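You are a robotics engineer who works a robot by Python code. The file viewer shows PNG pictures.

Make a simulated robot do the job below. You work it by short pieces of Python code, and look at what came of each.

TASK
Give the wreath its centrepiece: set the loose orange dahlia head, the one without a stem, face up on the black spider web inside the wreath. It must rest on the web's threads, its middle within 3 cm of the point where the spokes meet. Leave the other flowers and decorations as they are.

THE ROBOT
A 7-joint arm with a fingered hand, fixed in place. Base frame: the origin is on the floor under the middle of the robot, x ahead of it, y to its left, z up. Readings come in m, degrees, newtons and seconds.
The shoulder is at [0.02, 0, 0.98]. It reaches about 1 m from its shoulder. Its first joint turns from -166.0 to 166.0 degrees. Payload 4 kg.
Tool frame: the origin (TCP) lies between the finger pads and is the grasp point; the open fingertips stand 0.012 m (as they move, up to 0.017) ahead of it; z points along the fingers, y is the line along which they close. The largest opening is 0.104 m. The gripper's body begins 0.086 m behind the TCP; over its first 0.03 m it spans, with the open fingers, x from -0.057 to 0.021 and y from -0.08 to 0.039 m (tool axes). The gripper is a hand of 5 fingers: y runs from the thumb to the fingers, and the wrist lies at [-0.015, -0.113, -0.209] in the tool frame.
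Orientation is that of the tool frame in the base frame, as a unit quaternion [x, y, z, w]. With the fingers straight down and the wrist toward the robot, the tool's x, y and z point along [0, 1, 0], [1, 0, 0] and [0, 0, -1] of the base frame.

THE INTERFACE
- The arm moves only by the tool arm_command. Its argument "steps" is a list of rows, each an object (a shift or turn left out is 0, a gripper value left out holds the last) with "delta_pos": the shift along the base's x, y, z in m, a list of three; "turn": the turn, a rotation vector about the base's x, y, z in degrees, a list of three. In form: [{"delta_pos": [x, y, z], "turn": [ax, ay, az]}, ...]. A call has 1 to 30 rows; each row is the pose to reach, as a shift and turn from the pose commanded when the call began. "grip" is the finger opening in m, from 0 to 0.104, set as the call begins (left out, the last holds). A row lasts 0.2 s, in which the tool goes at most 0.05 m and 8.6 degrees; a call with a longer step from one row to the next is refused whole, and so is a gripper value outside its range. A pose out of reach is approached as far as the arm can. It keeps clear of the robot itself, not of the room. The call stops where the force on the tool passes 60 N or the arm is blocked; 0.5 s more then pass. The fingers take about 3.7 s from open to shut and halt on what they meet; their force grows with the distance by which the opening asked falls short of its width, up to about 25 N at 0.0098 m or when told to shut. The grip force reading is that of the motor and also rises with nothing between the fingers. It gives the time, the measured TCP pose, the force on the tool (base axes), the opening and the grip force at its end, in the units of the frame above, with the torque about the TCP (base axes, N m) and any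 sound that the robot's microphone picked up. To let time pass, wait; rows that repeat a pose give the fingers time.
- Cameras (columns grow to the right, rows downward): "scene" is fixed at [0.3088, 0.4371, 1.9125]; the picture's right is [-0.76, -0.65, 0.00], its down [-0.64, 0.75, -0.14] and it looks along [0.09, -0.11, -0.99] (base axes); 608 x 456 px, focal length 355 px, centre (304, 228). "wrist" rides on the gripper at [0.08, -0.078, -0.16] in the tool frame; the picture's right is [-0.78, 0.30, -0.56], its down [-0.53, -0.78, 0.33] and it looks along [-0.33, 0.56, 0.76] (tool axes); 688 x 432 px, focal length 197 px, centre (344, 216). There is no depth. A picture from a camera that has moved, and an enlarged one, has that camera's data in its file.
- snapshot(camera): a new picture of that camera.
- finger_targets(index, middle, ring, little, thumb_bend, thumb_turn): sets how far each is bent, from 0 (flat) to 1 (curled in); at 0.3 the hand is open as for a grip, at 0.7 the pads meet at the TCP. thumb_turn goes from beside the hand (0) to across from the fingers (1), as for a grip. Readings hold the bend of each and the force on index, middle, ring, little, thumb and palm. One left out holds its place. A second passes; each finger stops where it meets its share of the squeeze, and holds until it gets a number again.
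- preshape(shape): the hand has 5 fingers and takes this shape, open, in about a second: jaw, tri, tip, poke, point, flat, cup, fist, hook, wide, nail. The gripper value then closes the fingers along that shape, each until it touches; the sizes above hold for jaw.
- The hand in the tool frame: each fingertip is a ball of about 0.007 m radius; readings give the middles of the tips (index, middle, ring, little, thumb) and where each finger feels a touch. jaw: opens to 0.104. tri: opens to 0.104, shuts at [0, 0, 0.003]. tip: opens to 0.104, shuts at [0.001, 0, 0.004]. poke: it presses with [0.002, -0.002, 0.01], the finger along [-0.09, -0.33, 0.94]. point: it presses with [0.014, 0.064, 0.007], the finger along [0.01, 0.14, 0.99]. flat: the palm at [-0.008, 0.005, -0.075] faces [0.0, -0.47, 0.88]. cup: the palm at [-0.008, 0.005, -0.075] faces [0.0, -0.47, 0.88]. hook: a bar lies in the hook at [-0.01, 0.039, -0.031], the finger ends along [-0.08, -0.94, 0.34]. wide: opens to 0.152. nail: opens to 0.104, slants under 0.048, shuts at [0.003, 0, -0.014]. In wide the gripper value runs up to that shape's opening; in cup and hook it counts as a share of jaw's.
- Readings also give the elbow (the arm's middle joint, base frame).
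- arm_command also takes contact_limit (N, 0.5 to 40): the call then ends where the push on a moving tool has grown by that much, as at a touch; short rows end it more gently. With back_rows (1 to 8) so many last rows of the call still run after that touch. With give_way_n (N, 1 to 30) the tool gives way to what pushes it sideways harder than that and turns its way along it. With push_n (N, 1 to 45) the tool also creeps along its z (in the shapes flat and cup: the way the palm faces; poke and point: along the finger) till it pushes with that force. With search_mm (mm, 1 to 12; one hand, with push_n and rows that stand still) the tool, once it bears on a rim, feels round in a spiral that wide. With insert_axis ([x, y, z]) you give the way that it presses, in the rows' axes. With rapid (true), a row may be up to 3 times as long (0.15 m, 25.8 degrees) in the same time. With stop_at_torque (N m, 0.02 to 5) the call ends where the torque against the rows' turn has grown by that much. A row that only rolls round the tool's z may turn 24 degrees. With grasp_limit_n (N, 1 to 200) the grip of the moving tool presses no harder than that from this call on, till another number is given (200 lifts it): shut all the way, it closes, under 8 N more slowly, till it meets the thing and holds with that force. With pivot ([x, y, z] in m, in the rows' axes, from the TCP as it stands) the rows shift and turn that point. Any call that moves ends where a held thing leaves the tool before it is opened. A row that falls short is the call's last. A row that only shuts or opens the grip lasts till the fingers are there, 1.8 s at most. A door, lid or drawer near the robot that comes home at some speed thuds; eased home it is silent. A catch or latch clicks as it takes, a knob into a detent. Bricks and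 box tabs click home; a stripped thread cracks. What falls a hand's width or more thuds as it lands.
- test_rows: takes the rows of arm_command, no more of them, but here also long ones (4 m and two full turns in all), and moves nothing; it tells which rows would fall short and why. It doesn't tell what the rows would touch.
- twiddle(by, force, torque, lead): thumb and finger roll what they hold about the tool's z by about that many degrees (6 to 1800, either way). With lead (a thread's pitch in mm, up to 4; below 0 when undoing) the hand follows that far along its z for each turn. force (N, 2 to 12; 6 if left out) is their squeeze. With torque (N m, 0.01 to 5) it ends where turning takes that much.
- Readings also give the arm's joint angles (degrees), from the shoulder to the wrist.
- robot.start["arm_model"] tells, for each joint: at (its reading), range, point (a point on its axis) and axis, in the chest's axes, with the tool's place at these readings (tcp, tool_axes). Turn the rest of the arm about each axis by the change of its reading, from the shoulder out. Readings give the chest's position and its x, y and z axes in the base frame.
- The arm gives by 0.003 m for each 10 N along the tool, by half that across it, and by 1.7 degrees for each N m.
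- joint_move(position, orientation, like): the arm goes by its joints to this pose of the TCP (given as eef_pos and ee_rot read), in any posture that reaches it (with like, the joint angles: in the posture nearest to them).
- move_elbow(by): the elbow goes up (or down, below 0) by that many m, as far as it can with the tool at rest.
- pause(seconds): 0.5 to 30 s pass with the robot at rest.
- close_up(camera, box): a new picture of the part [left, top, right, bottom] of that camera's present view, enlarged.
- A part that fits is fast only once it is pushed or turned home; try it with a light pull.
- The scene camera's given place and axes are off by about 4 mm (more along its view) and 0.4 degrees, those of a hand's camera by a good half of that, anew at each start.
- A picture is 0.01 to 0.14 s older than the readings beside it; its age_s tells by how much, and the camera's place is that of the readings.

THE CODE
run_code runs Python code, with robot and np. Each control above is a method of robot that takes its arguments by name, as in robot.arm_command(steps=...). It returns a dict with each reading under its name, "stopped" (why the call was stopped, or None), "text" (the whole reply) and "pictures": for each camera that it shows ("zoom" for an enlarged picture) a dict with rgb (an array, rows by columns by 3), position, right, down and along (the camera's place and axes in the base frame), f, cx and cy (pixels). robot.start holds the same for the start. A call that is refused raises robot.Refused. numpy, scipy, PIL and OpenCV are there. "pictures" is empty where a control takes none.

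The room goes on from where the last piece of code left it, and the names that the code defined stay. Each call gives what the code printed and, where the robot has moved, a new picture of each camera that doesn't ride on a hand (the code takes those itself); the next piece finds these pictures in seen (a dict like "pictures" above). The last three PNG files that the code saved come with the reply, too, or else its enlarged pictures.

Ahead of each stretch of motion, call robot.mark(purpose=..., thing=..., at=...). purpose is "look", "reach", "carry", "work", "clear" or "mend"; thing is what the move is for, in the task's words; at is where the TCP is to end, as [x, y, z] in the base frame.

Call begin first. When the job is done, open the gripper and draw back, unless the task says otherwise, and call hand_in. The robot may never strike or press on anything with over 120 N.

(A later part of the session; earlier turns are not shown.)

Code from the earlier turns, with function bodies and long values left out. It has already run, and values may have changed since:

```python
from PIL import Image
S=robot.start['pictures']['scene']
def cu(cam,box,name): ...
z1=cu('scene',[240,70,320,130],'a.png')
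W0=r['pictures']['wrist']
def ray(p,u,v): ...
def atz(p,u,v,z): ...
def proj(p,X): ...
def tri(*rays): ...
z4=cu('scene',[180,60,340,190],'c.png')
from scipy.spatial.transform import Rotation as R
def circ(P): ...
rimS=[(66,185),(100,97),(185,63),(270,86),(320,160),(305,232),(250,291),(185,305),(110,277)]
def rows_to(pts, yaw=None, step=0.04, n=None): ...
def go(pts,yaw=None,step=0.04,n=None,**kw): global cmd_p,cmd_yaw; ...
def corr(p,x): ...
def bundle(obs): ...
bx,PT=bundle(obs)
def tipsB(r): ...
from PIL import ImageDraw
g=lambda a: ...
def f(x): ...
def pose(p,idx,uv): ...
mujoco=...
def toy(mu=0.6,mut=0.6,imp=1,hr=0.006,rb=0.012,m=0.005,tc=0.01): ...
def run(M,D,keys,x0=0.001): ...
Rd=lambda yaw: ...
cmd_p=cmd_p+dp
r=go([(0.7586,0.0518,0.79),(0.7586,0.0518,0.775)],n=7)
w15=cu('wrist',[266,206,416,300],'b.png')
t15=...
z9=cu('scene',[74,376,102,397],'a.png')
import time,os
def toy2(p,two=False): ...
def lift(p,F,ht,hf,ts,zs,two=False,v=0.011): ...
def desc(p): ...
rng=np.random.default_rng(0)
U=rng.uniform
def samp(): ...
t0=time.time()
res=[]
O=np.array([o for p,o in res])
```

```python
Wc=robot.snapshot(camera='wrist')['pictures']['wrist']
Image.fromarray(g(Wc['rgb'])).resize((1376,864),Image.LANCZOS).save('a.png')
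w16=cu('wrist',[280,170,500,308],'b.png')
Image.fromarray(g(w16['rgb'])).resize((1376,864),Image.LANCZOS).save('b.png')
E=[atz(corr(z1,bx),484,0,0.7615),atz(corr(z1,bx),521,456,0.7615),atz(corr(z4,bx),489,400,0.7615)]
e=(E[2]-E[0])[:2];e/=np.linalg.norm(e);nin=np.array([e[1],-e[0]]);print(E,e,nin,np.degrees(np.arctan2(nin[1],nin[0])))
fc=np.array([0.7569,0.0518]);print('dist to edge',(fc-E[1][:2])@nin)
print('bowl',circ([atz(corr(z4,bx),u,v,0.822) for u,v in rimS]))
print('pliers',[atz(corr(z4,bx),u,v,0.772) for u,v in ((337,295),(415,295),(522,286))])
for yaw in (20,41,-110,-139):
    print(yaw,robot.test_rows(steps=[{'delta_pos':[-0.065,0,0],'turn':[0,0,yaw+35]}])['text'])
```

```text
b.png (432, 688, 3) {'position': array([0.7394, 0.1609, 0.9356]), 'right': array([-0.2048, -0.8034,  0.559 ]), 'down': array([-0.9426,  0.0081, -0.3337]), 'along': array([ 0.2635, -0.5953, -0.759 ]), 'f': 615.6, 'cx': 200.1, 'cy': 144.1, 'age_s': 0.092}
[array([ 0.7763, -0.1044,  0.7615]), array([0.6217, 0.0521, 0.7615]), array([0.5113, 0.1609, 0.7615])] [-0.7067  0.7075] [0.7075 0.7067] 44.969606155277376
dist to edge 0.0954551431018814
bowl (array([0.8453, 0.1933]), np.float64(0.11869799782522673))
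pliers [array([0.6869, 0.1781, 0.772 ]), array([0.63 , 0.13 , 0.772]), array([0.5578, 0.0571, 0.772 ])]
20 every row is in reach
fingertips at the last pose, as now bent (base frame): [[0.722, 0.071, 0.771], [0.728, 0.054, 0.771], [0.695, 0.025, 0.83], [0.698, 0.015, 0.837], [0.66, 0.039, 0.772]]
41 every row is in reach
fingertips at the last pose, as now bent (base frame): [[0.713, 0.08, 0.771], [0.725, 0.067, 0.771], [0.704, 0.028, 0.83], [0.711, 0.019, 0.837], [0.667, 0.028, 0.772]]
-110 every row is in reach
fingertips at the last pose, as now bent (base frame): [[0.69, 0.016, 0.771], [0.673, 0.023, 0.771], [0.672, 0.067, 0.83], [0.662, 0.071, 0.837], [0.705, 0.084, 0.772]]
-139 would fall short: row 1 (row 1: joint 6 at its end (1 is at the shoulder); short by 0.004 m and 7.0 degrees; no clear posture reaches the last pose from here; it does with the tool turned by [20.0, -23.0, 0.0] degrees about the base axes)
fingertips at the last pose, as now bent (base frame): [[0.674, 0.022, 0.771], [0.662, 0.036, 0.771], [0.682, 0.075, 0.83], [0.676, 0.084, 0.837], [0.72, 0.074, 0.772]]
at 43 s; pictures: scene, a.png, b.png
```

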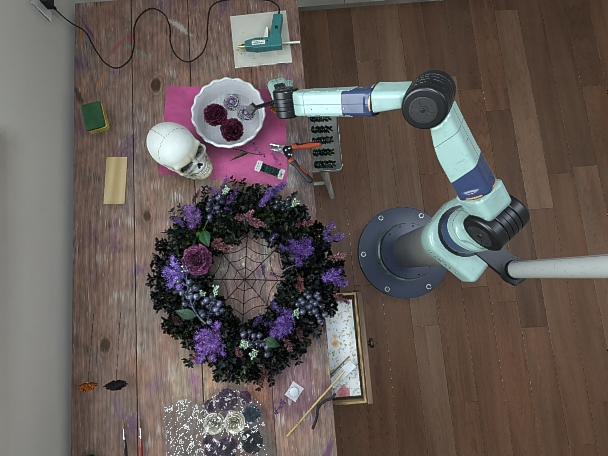

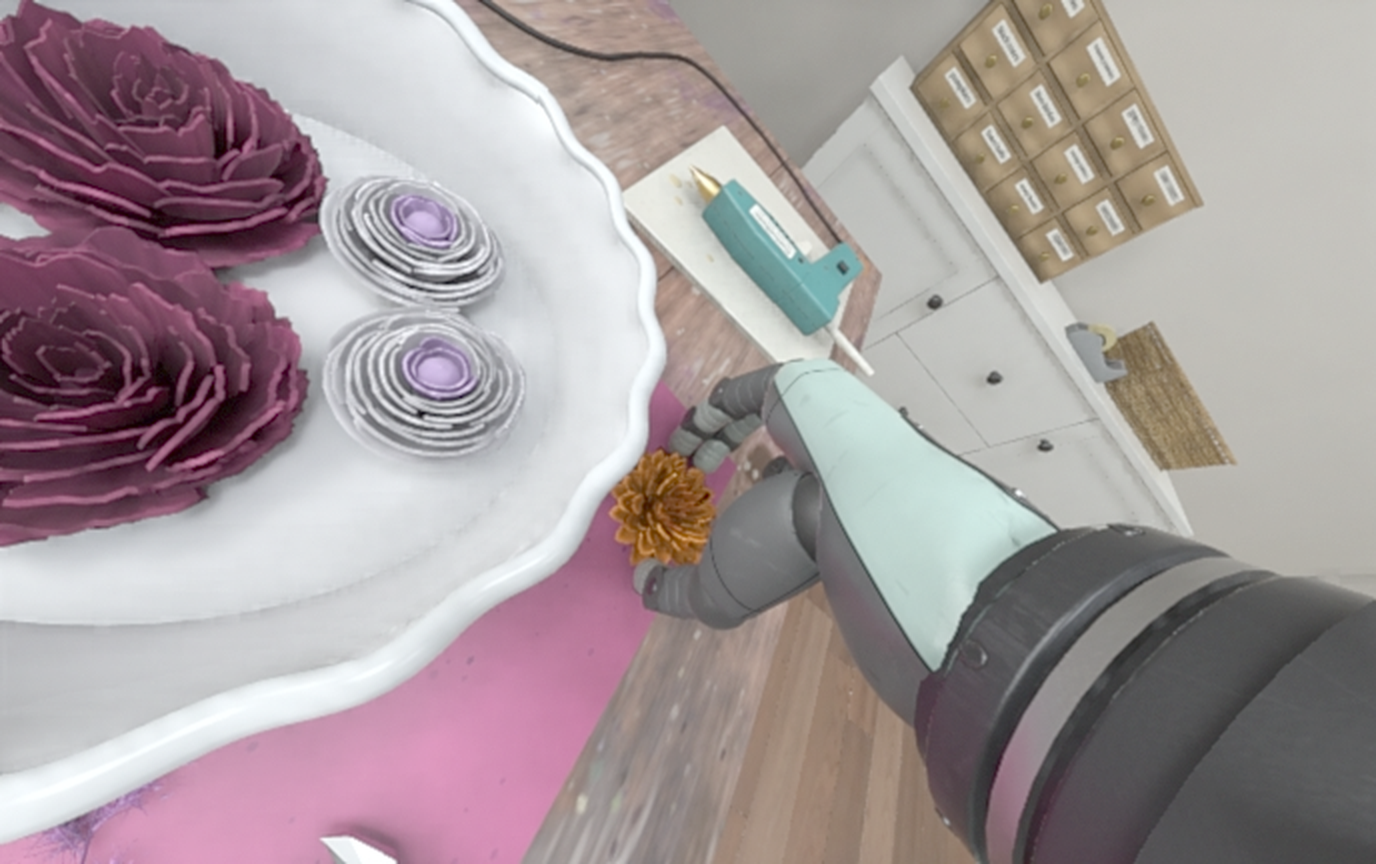

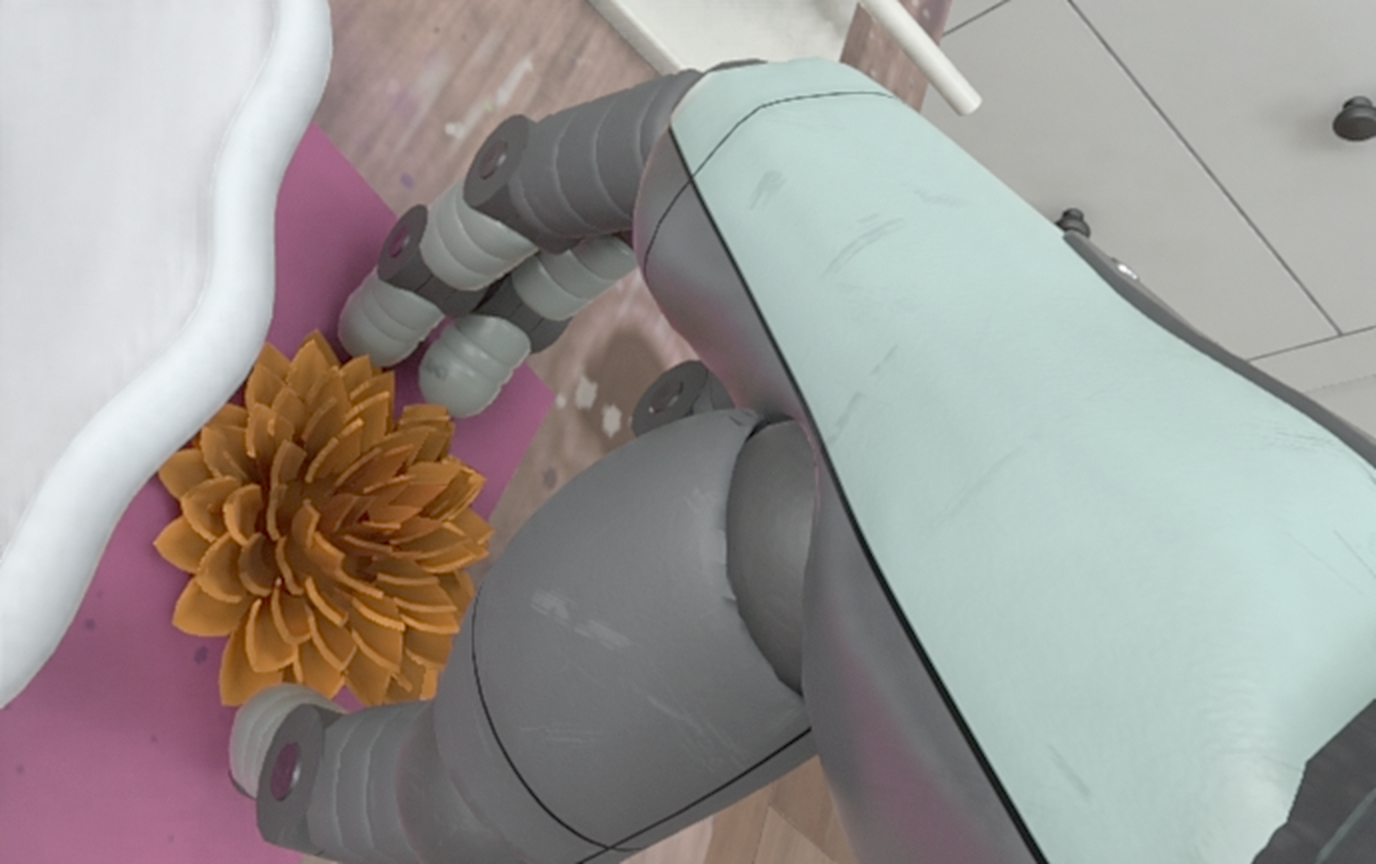

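```python
Rt=R.from_quat(r['ee_rot']);pt=np.array(r['eef_pos'])
def tool_x(p,u,v,x):
    o,d=ray(corr(p,bx),u,v);o=Rt.inv().apply(o-pt);d=Rt.inv().apply(d);return o+d*(x-o[0])/d[0]
for nm,uv,xs in (('iDIP',(400,243),(0.017,0.019)),('iPIP',(493,160),(0.019,0.021)),('itip',(380,325),(0.009,)),('tIP',(286,770),(0.008,0.010,0.012)),('ttip',(275,735),(0,)),('ringPIP',(668,397),(-0.018,))):
    print(nm,[tool_x(w16,uv[0]/2,uv[1]/2,x) for x in xs])
for uv in ((525,858),(680,632)):
    q=atz(corr(Wc,bx),uv[0]/2,uv[1]/2,0.7615);print(q,q[:2]@nin, E[1][:2]@nin)
rim2=[(662,345),(640,445),(590,520),(545,575),(430,625),(360,690),(190,740),(90,820),(620,190),(545,95)]
for z in (0.815,0.82,0.825,0.83):
    P=[atz(corr(Wc,bx),u/2,v/2,z) for u,v in rim2];print(z,circ(P),min(np.linalg.norm(q[:2]-fc) for q in P))
```

```text
iDIP [array([ 0.017 ,  0.0347, -0.0157]), array([ 0.019 ,  0.031 , -0.0204])]
iPIP [array([ 0.019 ,  0.0369, -0.0407]), array([ 0.021 ,  0.033 , -0.0447])]
itip [array([ 0.009 ,  0.0294, -0.0016])]
tIP [array([ 0.008 , -0.0444, -0.0209]), array([ 0.01  , -0.0453, -0.0249]), array([ 0.012 , -0.0462, -0.0288])]
ttip [array([ 0.    , -0.0355,  0.0017])]
ringPIP [array([-0.018 ,  0.0183, -0.0435])]
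[0.6533 0.1272 0.7615] 0.5520904393271618 0.47664651395953134
[0.7005 0.0536 0.7615] 0.5334443055417325 0.47664651395953134
0.815 (array([0.8508, 0.1945]), np.float64(0.12887378958728626)) 0.041797694421506264
0.82 (array([0.8461, 0.1931]), np.float64(0.12349618538001139)) 0.043807595694769816
0.825 (array([0.8415, 0.1917]), np.float64(0.11811858117273923)) 0.04597462554016702
0.83 (array([0.8368, 0.1902]), np.float64(0.11274097696546873)) 0.04827762958099855
at 43 s; pictures: none, as the robot has not moved
```

```python
w17=cu('wrist',[280,190,520,340],'b.png')
im=Image.fromarray(g(w17['rgb'])).resize((1376,864),Image.LANCZOS);d=ImageDraw.Draw(im)
def ball(p,c,rad,col):
    C=pt+Rt.apply(c);o=corr(p,bx)['position'];a=C-o;a/=np.linalg.norm(a);b=np.cross(a,[0,0,1]);b/=np.linalg.norm(b);c2=np.cross(a,b)
    d.line([tuple(2*proj(corr(p,bx),C+rad*(b*np.cos(t)+c2*np.sin(t)))) for t in np.linspace(0,6.29,30)],fill=col)
ball(w17,(0,-.0347,.0027),.008,'cyan');ball(w17,(0,-.044,-.021),.009,'cyan')
for y,col in ((-.044,'red'),(-.034,'yellow')):
    ball(w17,(0,y,-.052),.011,col);ball(w17,(0,y,-.095),.012,col)
ball(w17,(.009,.034,.004),.007,'cyan');ball(w17,(.009,.040,-.010),.008,'cyan');ball(w17,(.010,.042,-.035),.009,'cyan')
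d.line([tuple(2*proj(corr(w17,bx),np.r_[E[1][:2]+e*s,0.7615])) for s in (-0.1,0.0,0.1)],fill='lime')
im.save('b.png')
```

```text
b.png (432, 688, 3) {'position': array([0.7394, 0.1609, 0.9356]), 'right': array([-0.2048, -0.8034,  0.559 ]), 'down': array([-0.9426,  0.0081, -0.3337]), 'along': array([ 0.2635, -0.5953, -0.759 ]), 'f': 564.3, 'cx': 183.5, 'cy': 75.5, 'age_s': 0.092}
at 43 s; pictures: b.png
```

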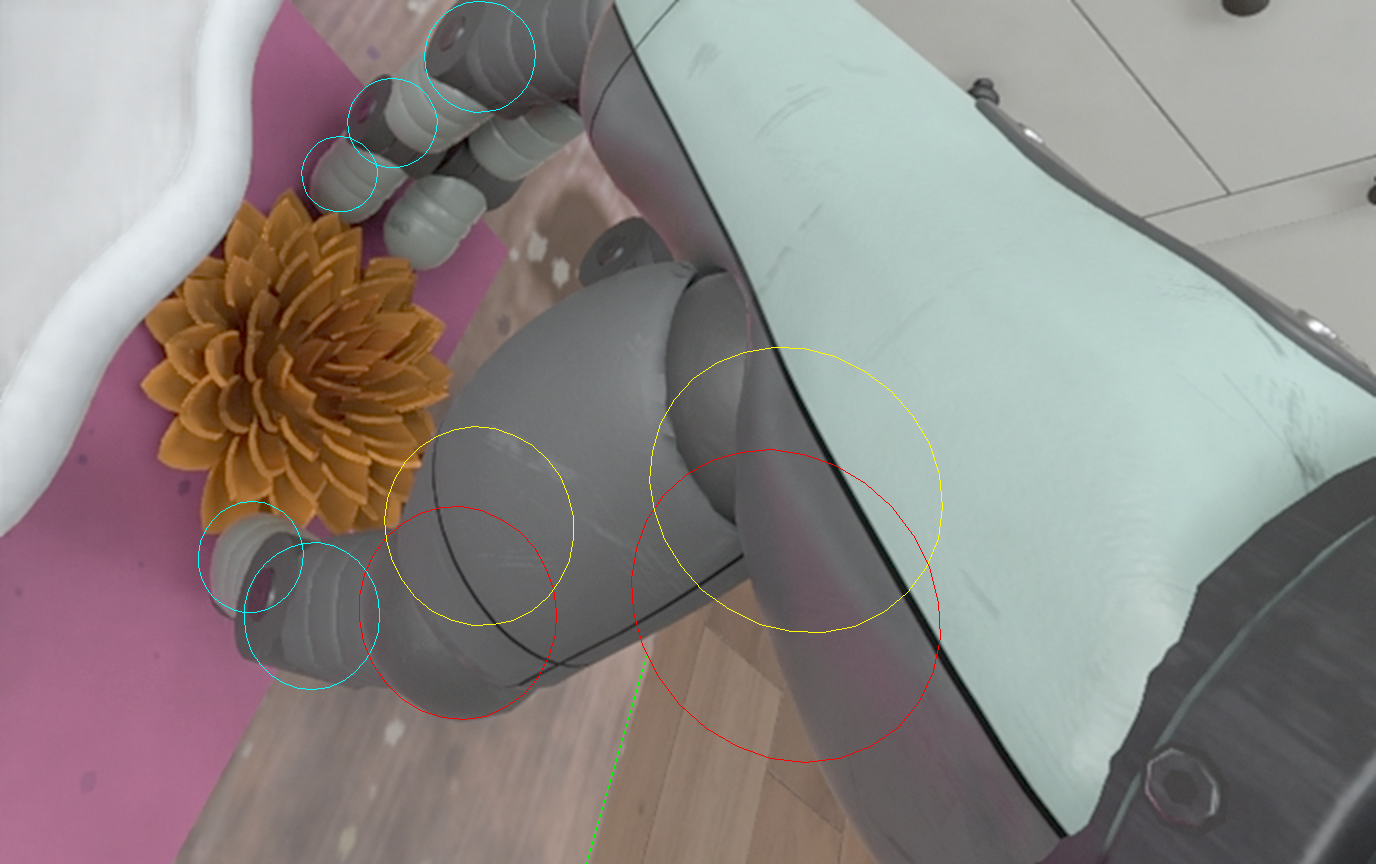

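```python
good=[p for p,o in res if o[1]>18 and o[0]<18]
# toy frame: origin on the table top at the edge, +X = inward normal (base 45 deg)
def toy3(p):
    R7=0.0285;ts=np.tan(np.radians(p['sl']));rr=R7+(0.007-p['hr'])*ts
    prof=[(min(p['rb'],rr),0),(rr,p['hr']),(R7-(p['h2']-0.007)*ts,p['h2']),(p['rt'],0.0245)]
    V=' '.join('%f %f %f'%(a*np.cos(t),a*np.sin(t),h) for a,h in prof for t in np.linspace(p['ph'],2*np.pi+p['ph'],16,endpoint=False))
    def chain(n,P,rad):
        P=np.array(P);s=f'<body name="{n}" pos="{P[0][0]} {P[0][1]} {P[0][2]}" gravcomp="1"><joint name="{n}" type="hinge" axis="-1 0 0" damping="0.1" armature="0.002"/><joint name="{n}z" type="slide" axis="0 0 1" damping="10" armature="0.1"/>'
        Q=P-P[0]
        for a,b,k in zip(Q[:-1],Q[1:],rad): s+='<geom type="capsule" size="%f" fromto="%f %f %f %f %f %f" friction="%f 0.004" condim="4" priority="2" contype="2" conaffinity="0"/>'%(k,*a,*b,p['mu'])
        return s+'</body>'
    H=chain('t',[(0,-.025,-.09),(0,-.044,-.052),(0,-.044,-.021),(0,-.0347,.003)],(.014,.009,.008))+chain('i',[(.012,.025,-.08),(.01,.042,-.035),(.009,.040,-.010),(.009,.034,.004)],(.009,.008,.0066))+chain('m',[(-.009,.025,-.08),(-.009,.046,-.035),(-.009,.042,-.010),(-.009,.034,.004)],(.009,.008,.0066))
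    H+='<geom type="capsule" size=".008" fromto="-.026 .018 -.0435 -.025 -.007 -.055" contype="2" conaffinity="0"/>'
    act=''.join(f'<position joint="{n}" kp="25" forcerange="-{f} {f}"/><position joint="{n}z" kp="{p["kz"]}"/>' for n,f in (('t',.28),('i',.15),('m',.15)))
    web=''
    for k in range(8):
        a=np.radians(45*k+p.get('wa',22.5));b=a+np.pi/4
        web+=f'<geom type="capsule" size=".0015" fromto=".3 0 .009 {.3+.12*np.cos(a)} {.12*np.sin(a)} .009" friction="{p["mut"]}" priority="1"/>'
        for q in (.036,.07): web+=f'<geom type="capsule" size=".0012" fromto="{.3+q*np.cos(a)} {q*np.sin(a)} .009 {.3+q*np.cos(b)} {q*np.sin(b)} .009" friction="{p["mut"]}" priority="1"/>'
    xml=f'''<mujoco><option timestep="0.002" cone="elliptic" impratio="{p['imp']}" noslip_iterations="{p['ns']}" integrator="implicitfast"/><default><geom solref="{p['tc']} 1" solimp="{p['d']} {(1+p['d'])/2} 0.001"/></default><asset><mesh name="f" vertex="{V}"/></asset><worldbody><geom type="box" size=".3 .3 .02" pos=".3 0 -.02" friction="{p['mut']}" priority="1"/>{web}
    <body name="f"><freejoint/><geom type="mesh" mesh="f" mass="{p['m']}" conaffinity="3"/></body><body name="mc" mocap="true"/><body name="h" gravcomp="1"><freejoint/><inertial pos="0 0 0" mass="5" diaginertia=".1 .1 .1"/>{H}</body></worldbody><equality><weld body1="mc" body2="h" solref="0.03 1"/></equality><actuator>{act}</actuator></mujoco>'''
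    M=mujoco.MjModel.from_xml_string(xml);return M,mujoco.MjData(M)
def Rh(yaw,tl): return Rd(yaw)*R.from_euler('x',-tl,degrees=True)   # tl>0: thumb down
def fq(yt,yf):
    out=[]
    for y,b,t in ((yt,(-.025,-.09),(-.0347,.003)),(yf,(.025,-.08),(.034,.004)),(yf,(.025,-.08),(.034,.004))):
        dy,dz=t[0]-b[0],t[1]-b[1];L=np.hypot(dy,dz);a=np.arcsin((y-b[0])/L)
        out+=[a-np.arctan2(dy,dz),dz-L*np.cos(a)]
    return out
def run3(p,keys,f0):
    # key: T,(x,y,z mm,yaw,tilt,thumb y,finger y)
    M,D=toy3(p);cur=np.array(keys[0][1],float)
    def put(k):
        D.mocap_pos[0]=k[:3]/1000;D.mocap_quat[0]=np.roll(Rh(k[3],k[4]).as_quat(),1);D.ctrl[:]=fq(k[5]/1000,k[6]/1000)
    put(cur);D.qpos[:2]=np.array(f0)/1000;D.qpos[7:10]=D.mocap_pos[0];D.qpos[10:14]=D.mocap_quat[0];D.qpos[14:]=D.ctrl;out=[]
    for T,a in keys[1:]:
        n=int(T/0.02);nx=np.array(a,float)
        for i in range(n): put(cur+(nx-cur)*(i+1)/n);mujoco.mj_step(M,D,10)
        cur=nx;ax=D.xmat[1].reshape(3,3)[:,2]
        out.append('(%d,%d,%d|%d°)'%(*(D.qpos[:3]*1000).round(),np.degrees(np.arccos(min(1,ax[2])))))
    return out
print(Rh(0,15).apply([0,-.035,0]))
for op in (18,12):
  h=op/2+7.2
  for p in good:
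    K=[(0,(18,0,13.5,0,0,-36,34)),(1,(16,0,5,0,14,-36,36)),(.6,(12,0,6.5,0,14,-29,29)),(1,(16,0,13.5,0,0,-24,24)),(1.5,(30,0,13.5,0,0,-h,h)),(1,(30,0,100,0,0,-h,h)),(2,(278,0,100,0,0,-h,h)),(2,(278,0,26,0,0,-h,h)),(2,(278,0,24,0,0,-50,50)),(1,(278,0,80,0,0,-50,50))]
    print(op,*run3(p,K,(17,0)))
```

```text
[-0.0338  0.     -0.0091]
18 (18,0,2|6°) (11,0,2|8°) (11,0,17|27°) (18,0,27|59°) (18,0,110|59°) (260,0,114|60°) (266,0,42|60°) (256,0,25|32°) (246,-4,10|0°)
18 (10,0,16|57°) (13,0,18|55°) (23,0,20|33°) (38,0,20|44°) (41,-1,104|52°) (286,0,109|64°) (293,-1,37|66°) (303,-1,28|41°) (310,-3,10|0°)
18 (11,0,16|56°) (15,0,15|47°) (22,0,19|31°) (37,-2,36|75°) (39,-1,118|75°) (283,-2,121|74°) (290,-2,48|75°) (259,9,38|140°) (249,4,33|162°)
18 (8,0,19|69°) (14,0,18|56°) (24,0,20|36°) (41,0,22|55°) (44,0,106|62°) (287,-1,112|69°) (293,-1,40|70°) (304,0,28|41°) (311,-3,10|0°)
18 (18,0,-1|12°) (12,0,2|5°) (11,-1,13|29°) (18,-2,24|55°) (18,-3,109|63°) (259,-4,113|67°) (265,-5,41|68°) (296,20,37|146°) (310,14,35|179°)
18 (20,1,4|14°) (11,1,6|13°) (12,1,15|3°) (21,2,20|4°) (22,2,104|8°) (265,3,111|15°) (274,4,45|32°) (265,3,10|0°) (265,3,11|0°)
18 (18,0,2|10°) (11,0,4|7°) (11,0,16|26°) (19,0,25|54°) (18,0,110|60°) (260,0,115|62°) (266,0,43|64°) (260,-1,21|23°) (257,-1,10|0°)
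18 (9,0,17|64°) (13,0,15|52°) (24,1,17|33°) (40,3,19|49°) (45,4,107|66°) (287,3,112|69°) (293,3,39|69°) (303,3,24|39°) (309,3,10|0°)
18 (18,0,-2|0°) (8,0,7|15°) (8,0,21|44°) (16,0,27|67°) (16,0,107|66°) (258,0,111|66°) (264,0,39|66°) (254,0,27|39°) (246,0,10|0°)
18 (18,0,1|3°) (13,-1,-1|0°) (7,0,14|36°) (15,0,25|60°) (16,0,107|60°) (258,0,112|61°) (263,0,39|61°) (254,0,20|29°) (251,0,10|0°)
18 (9,1,16|63°) (13,1,14|53°) (22,0,15|27°) (34,-2,38|83°) (35,-2,120|81°) (278,-2,123|77°) (286,-2,49|72°) (298,-5,16|18°) (300,-5,10|0°)
12 (18,0,2|6°) (11,0,2|8°) (11,0,17|27°) (17,-1,28|62°) (17,0,111|64°) (259,0,116|67°) (265,0,45|69°) (256,0,25|33°) (250,-1,10|0°)
12 (10,0,16|57°) (13,0,18|55°) (23,0,20|33°) (38,0,20|48°) (43,0,109|63°) (286,-1,114|71°) (292,-1,43|71°) (303,0,28|42°) (312,0,10|0°)
12 (11,0,16|56°) (15,0,15|47°) (22,0,19|31°) (38,-2,38|82°) (39,-1,120|83°) (281,0,124|86°) (287,1,52|86°) (303,-3,27|36°) (310,-4,10|0°)
12 (8,0,19|69°) (14,0,18|56°) (24,0,20|36°) (42,-1,23|60°) (44,-1,108|66°) (286,-1,116|70°) (292,-1,45|70°) (302,4,26|38°) (309,5,10|0°)
12 (18,0,-1|12°) (12,0,2|5°) (11,-1,13|29°) (17,-2,25|60°) (17,-2,109|66°) (259,-2,116|70°) (266,-2,45|72°) (255,-4,29|39°) (247,-5,10|1°)
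12 (20,1,4|14°) (11,1,6|13°) (12,1,15|3°) (19,2,19|3°) (20,2,104|7°) (262,3,111|13°) (271,4,42|24°) (270,4,10|0°) (270,4,11|0°)
12 (18,0,2|10°) (11,0,4|7°) (11,0,16|26°) (17,0,30|65°) (18,0,115|70°) (260,0,120|72°) (266,0,48|72°) (260,-1,22|24°) (256,-1,10|0°)
12 (9,0,17|64°) (13,0,15|52°) (24,1,17|33°) (39,3,20|53°) (44,2,113|69°) (286,2,119|71°) (292,2,47|71°) (300,7,21|28°) (303,8,10|0°)
12 (18,0,-2|0°) (8,0,7|15°) (8,0,21|44°) (16,0,29|71°) (16,0,111|72°) (258,0,115|72°) (264,0,43|72°) (254,0,28|39°) (246,0,10|0°)
12 (18,0,1|3°) (13,-1,-1|0°) (7,0,14|36°) (15,0,27|65°) (16,0,111|64°) (258,0,116|64°) (264,0,44|64°) (255,0,19|29°) (252,0,10|0°)
12 (9,1,16|63°) (13,1,14|53°) (22,0,15|27°) (35,-2,39|88°) (36,-2,121|87°) (279,-2,125|85°) (286,-2,51|81°) (298,-5,16|18°) (300,-6,10|0°)
at 43 s; pictures: none, as the robot has not moved
```

```python
for op in (21,17):
  h=op/2+7.2
  for p in good:
    K=[(0,(14,0,13.5,0,0,-42,42)),(1,(14,0,4,0,14,-42,42)),(.8,(13,0,6,0,14,-29,29)),(1,(18,0,13.5,0,0,-26,26)),(1.5,(35,0,13.5,0,0,-h,h)),(1,(35,0,100,0,0,-h,h)),(3,(308,0,100,0,15,-h,h)),(2,(308,0,30,0,15,-h,h)),(2,(308,0,29,0,5,-45,45)),(1,(308,0,80,0,0,-45,45))]
    print(op,*run3(p,K,(18,0)))
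# curved slide
def slide_path(rho=0.04,off=8,n=8):
    P=[fc.copy()];Y=[-35.]
    for i in range(n):
        y=-35+80*(i+.5)/n;hd=np.radians(180+y+off*(1-(i+.5)/n))
        P.append(P[-1]+rho*np.radians(80)/n*np.array([np.cos(hd),np.sin(hd)]));Y.append(-35+80*(i+1)/n)
    return np.array(P),np.array(Y)
P,Y=slide_path()
for q,y in zip(P,Y):
    cl=[np.linalg.norm(q+Rd(y).apply([a,b,0])[:2]-[0.846,0.193])-0.1235-0.011 for a,b in ((.012,.042),(-.009,.047))]
    print(q,y,'edge',round(q@nin-0.4767,4),'bowl clr',np.round(cl,3))
for p in good:
    K=[(0 if i==0 else .3,((q@nin-0.4767)*1000,(q-fc)@e*1000,14,y-45,0,-35.5,35)) for i,(q,y) in enumerate(zip(P,Y))]
    K.append((1,(19,K[-1][1][1],14,0,0,-35.5,35)))
    print(np.round(K[-1][1][:2]),*run3(p,K,(K[0][1][0],0))[1::2],run3(p,K,(K[0][1][0],0))[-1])
```

```text
21 (18,0,0|0°) (13,0,0|1°) (15,0,9|19°) (23,0,26|58°) (23,0,108|58°) (288,-2,106|53°) (292,-1,37|52°) (287,-1,27|35°) (280,-1,10|0°)
21 (18,0,0|0°) (13,0,0|1°) (14,0,9|19°) (26,0,13|34°) (25,0,106|94°) (291,0,107|75°) (296,0,38|73°) (284,0,28|40°) (276,0,10|0°)
21 (18,0,0|0°) (14,0,0|1°) (15,0,8|15°) (27,0,12|29°) (27,-1,96|38°) (288,-2,109|47°) (292,-4,40|54°) (287,-3,26|35°) (281,-1,10|0°)
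21 (18,0,0|0°) (12,0,0|0°) (13,0,12|27°) (24,0,19|51°) (23,0,105|59°) (292,0,101|66°) (295,0,34|60°) (287,0,25|34°) (281,1,10|0°)
21 (18,0,0|0°) (13,0,1|1°) (14,0,13|29°) (24,-1,22|52°) (23,-1,107|59°) (288,-5,108|54°) (292,-5,39|53°) (285,-7,30|42°) (276,-5,10|0°)
21 (18,0,0|0°) (12,-1,1|3°) (10,0,13|34°) (20,0,23|60°) (22,0,101|64°) (290,0,102|49°) (294,0,33|49°) (287,0,22|32°) (283,0,11|0°)
21 (18,0,0|0°) (13,0,1|0°) (13,0,13|28°) (24,0,22|50°) (23,0,109|58°) (288,0,110|45°) (293,0,42|45°) (286,-2,29|39°) (277,-2,10|0°)
21 (18,0,0|0°) (12,0,0|0°) (13,0,11|26°) (24,1,19|50°) (23,1,104|57°) (288,3,105|50°) (292,3,36|50°) (284,3,24|36°) (278,1,10|0°)
21 (18,0,0|0°) (9,0,7|15°) (11,0,19|37°) (21,0,26|63°) (21,0,102|65°) (289,0,103|51°) (293,0,34|51°) (288,0,26|33°) (282,0,10|0°)
21 (18,0,0|0°) (9,0,3|10°) (10,0,12|32°) (21,0,23|55°) (21,0,105|55°) (288,0,106|42°) (292,0,37|42°) (287,0,20|30°) (283,0,10|0°)
21 (18,0,0|0°) (13,0,0|2°) (15,0,7|9°) (30,1,7|10°) (30,1,89|10°) (299,1,92|6°) (304,1,24|6°) (301,-5,10|0°) (301,-5,10|0°)
17 (18,0,0|0°) (13,0,0|1°) (15,0,9|19°) (22,0,27|61°) (23,0,109|62°) (288,0,110|48°) (292,0,42|48°) (286,-1,28|38°) (278,-1,10|0°)
17 (18,0,0|0°) (13,0,0|1°) (14,0,9|19°) (25,0,13|35°) (27,1,93|41°) (290,0,108|66°) (294,0,40|64°) (287,0,25|33°) (282,0,10|0°)
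17 (18,0,0|0°) (14,0,0|1°) (15,0,8|15°) (25,0,12|29°) (27,0,96|38°) (290,-2,115|69°) (293,-3,45|66°) (285,-1,27|38°) (277,1,10|0°)
17 (18,0,0|0°) (12,0,0|0°) (13,0,12|27°) (23,0,20|54°) (22,1,108|65°) (287,1,108|51°) (292,1,40|51°) (282,2,29|43°) (272,2,10|0°)
17 (18,0,0|0°) (13,0,1|1°) (14,0,13|29°) (23,-1,24|56°) (23,-2,111|67°) (287,-4,111|56°) (292,-4,42|55°) (286,-7,32|49°) (279,3,11|7°)
17 (18,0,0|0°) (12,-1,1|3°) (10,0,13|34°) (21,0,25|67°) (22,0,107|67°) (288,0,107|52°) (292,0,39|51°) (287,0,22|32°) (283,0,11|0°)
17 (18,0,0|0°) (13,0,1|0°) (13,0,13|28°) (23,0,24|54°) (23,0,111|63°) (288,0,113|52°) (292,0,45|53°) (285,-1,30|41°) (276,-1,10|0°)
17 (18,0,0|0°) (12,0,0|0°) (13,0,11|26°) (22,1,21|54°) (21,2,108|64°) (287,1,108|50°) (292,1,39|50°) (285,2,24|35°) (279,0,10|0°)
17 (18,0,0|0°) (9,0,7|15°) (11,0,19|37°) (21,0,27|67°) (21,0,109|67°) (287,0,109|52°) (291,0,40|52°) (288,0,26|34°) (281,0,10|0°)
17 (18,0,0|0°) (9,0,3|10°) (10,0,12|32°) (20,0,26|61°) (21,0,108|61°) (286,0,108|48°) (291,0,40|48°) (288,-1,20|30°) (284,-1,10|0°)
17 (18,0,0|0°) (13,0,0|2°) (15,0,7|9°) (27,1,6|8°) (28,1,88|8°) (298,1,91|6°) (303,1,23|6°) (301,-4,10|1°) (301,-4,10|0°)
[0.7569 0.0518] -35.0 edge 0.0954 bowl clr [0.028 0.05 ]
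[0.7505 0.0545] -25.0 edge 0.0927 bowl clr [0.02  0.041]
[0.7437 0.0561] -15.0 edge 0.0891 bowl clr [0.014 0.034]
[0.7367 0.0566] -5.0 edge 0.0845 bowl clr [0.01  0.028]
[0.7297 0.0561] 5.0 edge 0.0792 bowl clr [0.008 0.023]
[0.723  0.0545] 15.0 edge 0.0733 bowl clr [0.01 0.02]
[0.7165 0.0518] 25.0 edge 0.0668 bowl clr [0.014 0.019]
[0.7106 0.0482] 35.0 edge 0.06 bowl clr [0.02  0.021]
[0.7052 0.0436] 45.0 edge 0.0531 bowl clr [0.029 0.024]
[19. 31.] (92,9,-4|0°) (84,19,-3|0°) (71,28,-1|0°) (58,30,-4|0°) (25,31,-4|0°)
[19. 31.] (93,10,0|0°) (85,24,0|0°) (73,36,0|0°) (57,42,-2|0°) (24,44,-2|0°)
[19. 31.] (94,5,-11|0°) (85,18,-10|0°) (74,26,-10|0°) (60,30,-8|0°) (28,31,-10|0°)
[19. 31.] (93,7,-8|0°) (85,20,-4|0°) (74,27,-6|0°) (60,30,-6|0°) (27,29,-8|0°)
[19. 31.] (90,8,0|0°) (81,18,0|0°) (70,25,0|0°) (57,27,0|0°) (24,29,0|0°)
[19. 31.] (91,9,0|0°) (82,20,0|0°) (70,27,0|0°) (57,30,0|0°) (24,31,0|0°)
[19. 31.] (91,9,0|0°) (82,20,0|0°) (70,27,0|0°) (57,30,0|0°) (23,30,0|0°)
[19. 31.] (92,9,0|0°) (83,20,0|0°) (71,27,-1|0°) (58,30,-1|0°) (25,30,-2|0°)
[19. 31.] (91,7,-7|0°) (84,18,-8|0°) (73,26,-8|0°) (58,29,-7|0°) (26,30,-8|0°)
[19. 31.] (91,9,0|0°) (82,19,0|0°) (70,26,0|0°) (57,29,0|0°) (24,30,0|0°)
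[19. 31.] (90,9,0|0°) (82,19,0|0°) (70,26,0|0°) (57,30,0|0°) (23,29,0|0°)
at 43 s; pictures: none, as the robot has not moved
```

```python
robot.mark(purpose='work',thing='loose orange dahlia head',at=[0.7038,0.0422,0.775])
P,Y=slide_path(n=14)
rows=[]
for q,y in list(zip(P,Y))[1:]:
    t=np.r_[q,0.775]-Rd(y).apply([0,0.002,0])
    rows.append({'delta_pos':[float(a) for a in t-cmd_p],'turn':[0,0,float(y+35)]})
r=robot.arm_command(steps=rows,grip=0.057,contact_limit=6)
print(r['text']);print(tipsB(r))
if not r['stopped']: cmd_p=t;cmd_yaw=45
def wlook(box=[266,196,440,306]):
    p=cu('wrist',box,'b.png');Image.fromarray(g(p['rgb'])).resize((1376,864),Image.LANCZOS).save('b.png');return p
w18=wlook()
```

```text
t: 46.6
eef_pos: [0.7039, 0.0429, 0.7741]
ee_rot: [0.383, 0.924, 0.002, -0.001]
force: [-0.1, 0.1, 0.1]
ft_torque: [0.02, 0.02, -0.01]
opening: 0.0567
grasp_force: 0.1
shape: tri
bend: [0.48, 0.48, 0.95, 0.96, 0.49, 1.0]
finger forces: [0.1, 0.0, 0.1, 0.0, 0.0, 0.0]
fingertips: [[0.0091, 0.0363, 0.0044], [-0.0083, 0.0363, 0.0034], [-0.0251, -0.0075, -0.055], [-0.036, -0.0073, -0.0626], [0.0008, -0.0362, 0.0035]]
joint angles: [38.5, 77.5, 72.8, 71.5, -58.4, 43.0, -22.9]
elbow: [0.309, -0.2333, 1.0618]
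joints allow a turn about the tool's z of: [170.0, -70.0]
chest position: [-0.0007, 0.0009, 0.9801]
chest axes: [[1.0, 0.0, 0.0], [0.0, 1.0, 0.0], [0.0, 0.0, 1.0]]
[[0.7231 0.075  0.7698]
 [0.7354 0.0627 0.7708]
 [0.7164 0.0196 0.829 ]
 [0.7242 0.012  0.8366]
 [0.6777 0.0179 0.7705]]
b.png (432, 688, 3) {'position': array([0.593 , 0.043 , 0.9355]), 'right': array([ 0.7578, -0.3415,  0.5559]), 'down': array([-0.1719, -0.9265, -0.3349]), 'along': array([ 0.6293,  0.1582, -0.7608]), 'f': 773.1, 'cx': 308.7, 'cy': 78.5, 'age_s': 0.078}
at 47 s; pictures: scene, b.png
```

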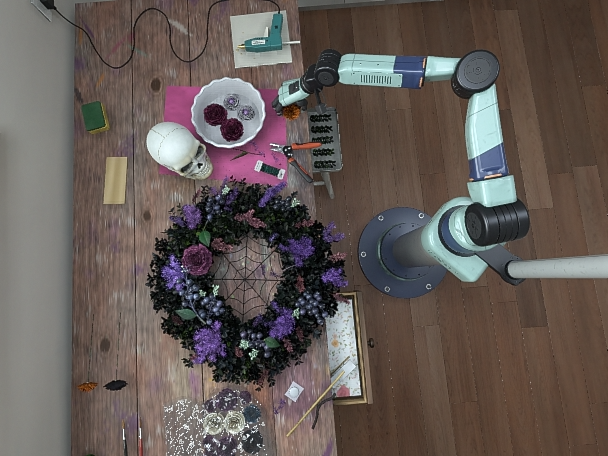

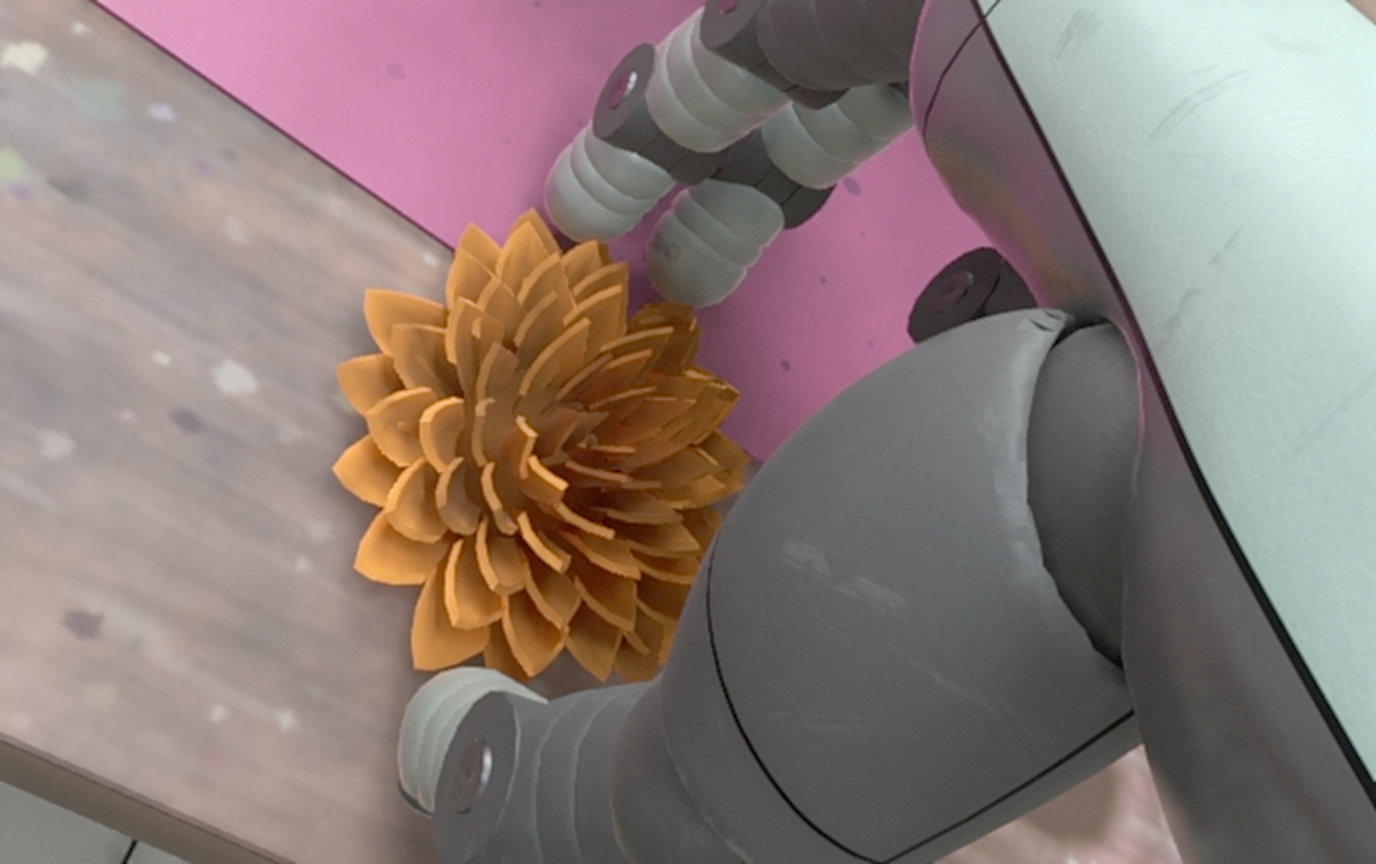

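```python
t18=np.array([(532,208),(472,222),(364,290),(336,366),(332,469),(354,568),(414,669),(532,680),(606,683),(748,460),(739,393),(694,310),(602,241)])/2
for z in (0.767,0.769): 
    c,rad=circ([atz(corr(w18,bx),u,v,z) for u,v in t18]);print(c,rad,c@nin)
for uv in ((0,735),(292,860)):
    q=atz(corr(w18,bx),uv[0]/2,uv[1]/2,0.761);print(q,q[:2]@nin)
print(np.array(r['eef_pos'])[:2]@nin)
z10=cu('scene',[262,85,330,136],'a.png')
```

```text
[0.7066 0.0431] 0.03143185442403708 0.5303468165638986
[0.7052 0.0431] 0.031057046718822225 0.5293945052474209
[0.6353 0.0348 0.761 ] 0.4740503404639138
[0.6603 0.0106 0.761 ] 0.47463379606254297
0.5283152115191622
a.png (456, 608, 3) {'position': array([0.3088, 0.4371, 1.9125]), 'right': array([-0.7606, -0.6492,  0.    ]), 'down': array([-0.6429,  0.7533, -0.139 ]), 'along': array([ 0.0902, -0.1057, -0.9903]), 'f': 3178.0, 'cx': 375.5, 'cy': 1278.6, 'age_s': 0.095}
at 47 s; pictures: a.png
```

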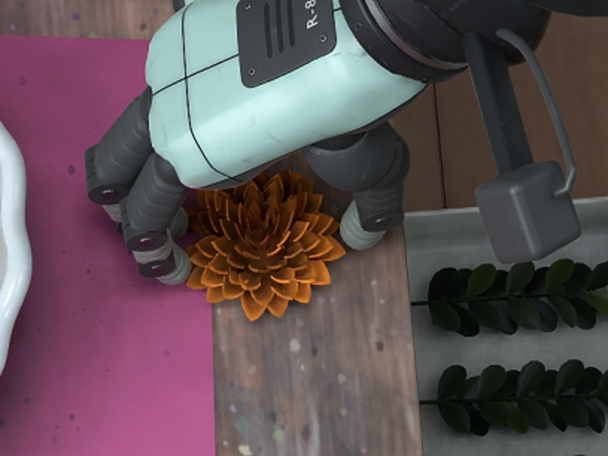

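```python
cmd_R=Rh(45,0)
def keyrows(keys):
    # keys: (position, rotation, number of rows), linear between them
    rows=[];p,Q=cmd_p,cmd_R
    for p2,Q2,n in keys:
        p2=np.array(p2,float);dv=(Q2*Q.inv()).as_rotvec()
        for i in range(1,n+1):
            rows.append({'delta_pos':[float(a) for a in p+(p2-p)*i/n-cmd_p],'turn':[float(a) for a in np.degrees((R.from_rotvec(dv*i/n)*Q*cmd_R.inv()).as_rotvec())]})
        p,Q=p2,Q2
    return rows
def mv(keys,**kw):
    global cmd_p,cmd_R
    r=robot.arm_command(steps=keyrows(keys),**kw)
    if r['stopped']: cmd_p=np.array(r['eef_pos']);cmd_R=R.from_quat(r['ee_rot'])
    else: cmd_p=np.array(keys[-1][0],float);cmd_R=keys[-1][1]
    print(r['text']);print(tipsB(r)[[0,1,4]]);return r
n3=np.r_[nin,0]
pe=cmd_p-0.035*n3
robot.mark(purpose='work',thing='loose orange dahlia head',at=[float(a) for a in pe])
r=mv([(pe,Rh(45,0),8)],contact_limit=6)
w19=wlook()
z11=cu('scene',[262,85,330,136],'a.png')
```

```text
t: 48.7
eef_pos: [0.6798, 0.018, 0.7761]
ee_rot: [0.383, 0.924, 0.001, 0.0]
force: [-0.1, 0.6, 0.8]
ft_torque: [0.02, 0.01, 0.01]
opening: 0.0567
grasp_force: 0.0
shape: tri
bend: [0.48, 0.48, 0.95, 0.96, 0.49, 1.0]
finger forces: [0.0, 0.0, 0.0, 0.1, 0.0, 0.0]
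fingertips: [[0.0091, 0.0363, 0.0044], [-0.0083, 0.0363, 0.0034], [-0.0251, -0.0075, -0.055], [-0.036, -0.0073, -0.0626], [0.0008, -0.0362, 0.0035]]
joint angles: [43.9, 76.7, 73.7, 77.2, -59.3, 42.2, -22.6]
elbow: [0.2872, -0.254, 1.0686]
joints allow a turn about the tool's z of: [190.0, -90.0]
chest position: [-0.0007, 0.0009, 0.9801]
chest axes: [[1.0, 0.0, 0.0], [0.0, 1.0, 0.0], [0.0, 0.0, 1.0]]
[[ 0.6991  0.0501  0.7718]
 [ 0.7113  0.0378  0.7728]
 [ 0.6536 -0.007   0.7725]]
b.png (432, 688, 3) {'position': array([0.5674, 0.0201, 0.9373]), 'right': array([ 0.7556, -0.3423,  0.5585]), 'down': array([-0.1727, -0.9266, -0.3342]), 'along': array([ 0.6318,  0.156 , -0.7592]), 'f': 773.1, 'cx': 308.7, 'cy': 78.5, 'age_s': 0.096}
a.png (456, 608, 3) {'position': array([0.3088, 0.4371, 1.9125]), 'right': array([-0.7606, -0.6492,  0.    ]), 'down': array([-0.6429,  0.7533, -0.139 ]), 'along': array([ 0.0902, -0.1057, -0.9903]), 'f': 3178.0, 'cx': 375.5, 'cy': 1278.6, 'age_s': 0.08}
at 49 s; pictures: scene, b.png, a.png
```

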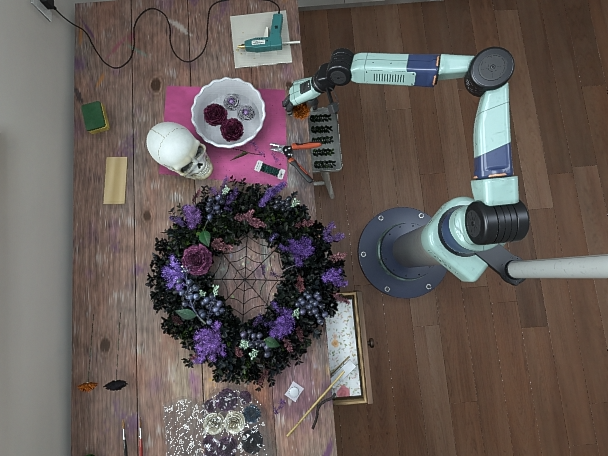

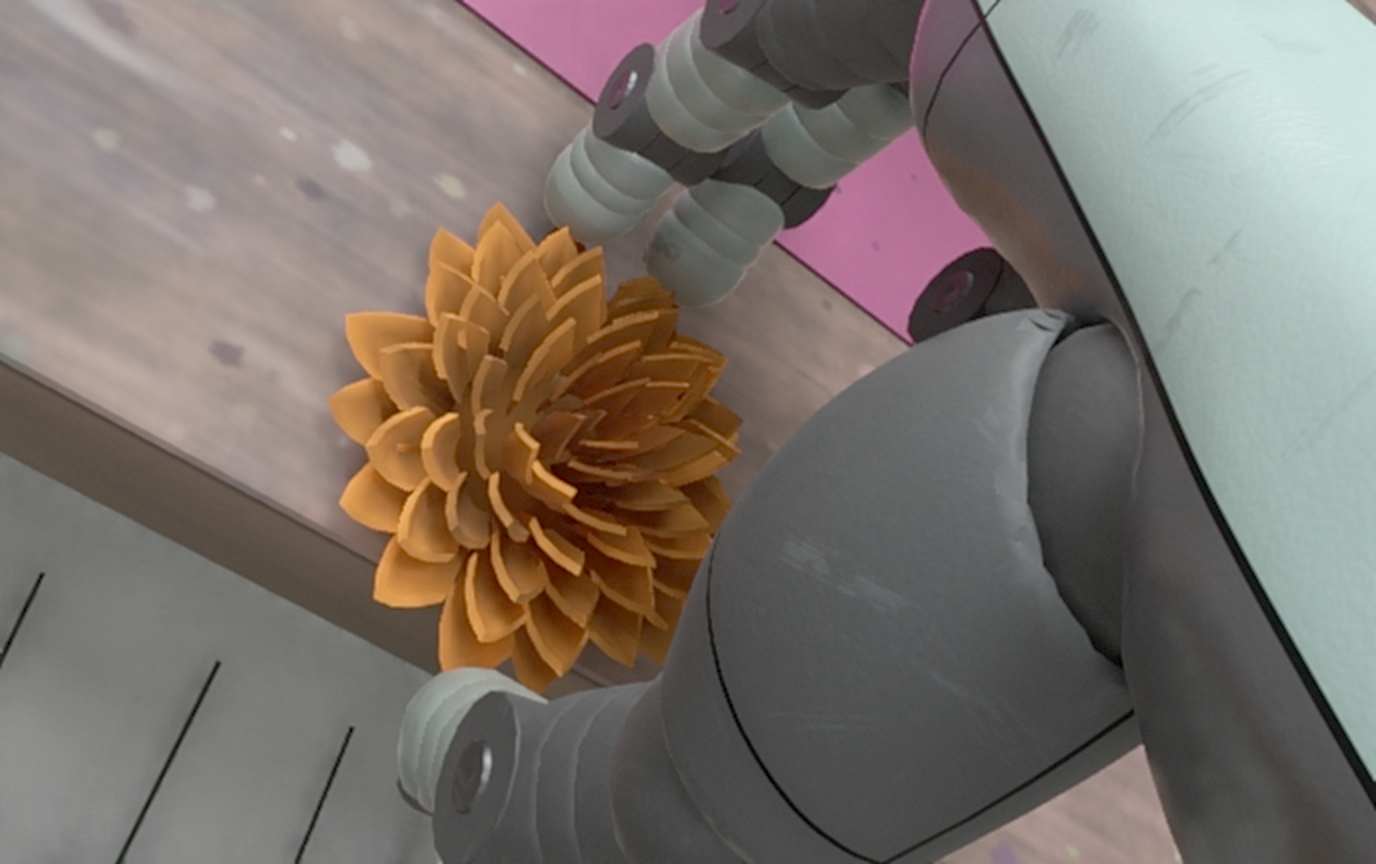

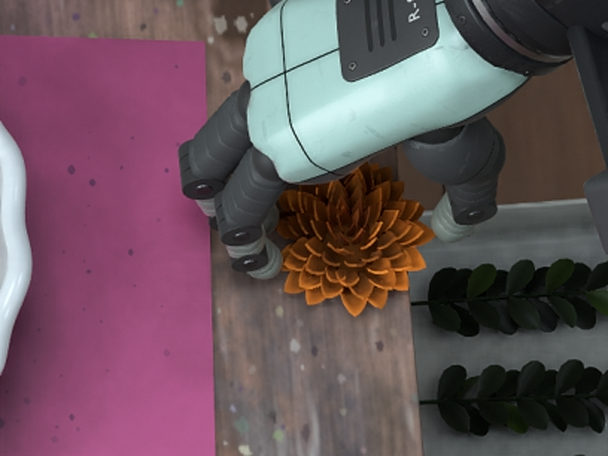

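```python
tr=tri(ray(S,683/2,340/2),ray(W0,670/2,552/2));print('tray',tr)
assert tr[0][2]<0.70
robot.mark(purpose='reach',thing='loose orange dahlia head',at=[float(pe[0]),float(pe[1]),0.767])
Z=lambda p,z:np.r_[p[:2],z]
r=mv([(Z(pe-0.001*n3,0.7755),Rh(45,1),3),(Z(pe-0.001*n3,0.7655),Rh(45,14),5)],grip=0.070,contact_limit=5)
if not r['stopped']:
    r=mv([(Z(pe+0.0015*n3,0.7665),Rh(45,14),6)],grip=0.051,grasp_limit_n=3)
w20=wlook()
z12=cu('scene',[262,85,330,136],'a.png')
```

```text
tray (array([ 0.484 , -0.0045,  0.4629]), [0.004633078411219931, 0.004633078411219938])
t: 50.9
eef_pos: [0.6778, 0.0183, 0.7661]
ee_rot: [0.381, 0.916, 0.113, 0.048]
force: [-1.2, 0.0, 0.1]
ft_torque: [-0.01, 0.01, 0.02]
opening: 0.0692
grasp_force: 0.0
shape: tri
bend: [0.43, 0.43, 0.95, 0.96, 0.44, 0.99]
finger forces: [0.0, 0.0, 0.0, 0.1, 0.1, 0.1]
fingertips: [[0.0094, 0.0418, 0.0044], [-0.0089, 0.0425, 0.0037], [-0.0251, -0.0075, -0.055], [-0.036, -0.0073, -0.0626], [0.0003, -0.0427, 0.0033]]
joint angles: [51.6, 83.9, 77.3, 83.6, -59.7, 29.9, -29.1]
elbow: [0.2566, -0.2952, 1.0199]
joints allow a turn about the tool's z of: [20.0, -140.0]
chest position: [-0.0007, 0.0009, 0.9801]
chest axes: [[1.0, 0.0, 0.0], [0.0, 1.0, 0.0], [0.0, 0.0, 1.0]]
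[[ 0.7007  0.0543  0.772 ]
 [ 0.7139  0.0417  0.7729]
 [ 0.6488 -0.0101  0.7525]]
t: 53.1
eef_pos: [0.6794, 0.0179, 0.7676]
ee_rot: [0.381, 0.916, 0.114, 0.048]
force: [-0.4, 0.1, -0.2]
ft_torque: [0.0, 0.01, 0.02]
opening: 0.0496
grasp_force: 0.2
shape: tri
bend: [0.5, 0.51, 0.95, 0.96, 0.5, 1.0]
finger forces: [0.1, 0.0, 0.1, 0.1, 0.0, 0.0]
fingertips: [[0.0091, 0.0322, 0.0039], [-0.0093, 0.032, 0.003], [-0.0248, -0.0066, -0.0558], [-0.036, -0.0073, -0.0626], [0.0, -0.0329, 0.0032]]
joint angles: [51.3, 83.9, 77.3, 83.3, -59.6, 29.9, -29.1]
elbow: [0.2567, -0.2951, 1.0201]
joints allow a turn about the tool's z of: [20.0, -140.0]
chest position: [-0.0007, 0.0009, 0.9801]
chest axes: [[1.0, 0.0, 0.0], [0.0, 1.0, 0.0], [0.0, 0.0, 1.0]]
stopped in row 6: the held thing left the tool; the commanded pose is now the measured one
[[ 0.6958  0.047   0.7717]
 [ 0.7085  0.0337  0.7726]
 [ 0.6573 -0.004   0.7564]]
b.png (432, 688, 3) {'position': array([ 0.5436, -0.0056,  0.9043]), 'right': array([ 0.6542, -0.4427,  0.6132]), 'down': array([-0.0982, -0.8536, -0.5116]), 'along': array([ 0.75  ,  0.2744, -0.6019]), 'f': 773.1, 'cx': 308.7, 'cy': 78.5, 'age_s': 0.096}
a.png (456, 608, 3) {'position': array([0.3088, 0.4371, 1.9125]), 'right': array([-0.7606, -0.6492,  0.    ]), 'down': array([-0.6429,  0.7533, -0.139 ]), 'along': array([ 0.0902, -0.1057, -0.9903]), 'f': 3178.0, 'cx': 375.5, 'cy': 1278.6, 'age_s': 0.08}
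at 53 s; pictures: scene, b.png, a.png
```

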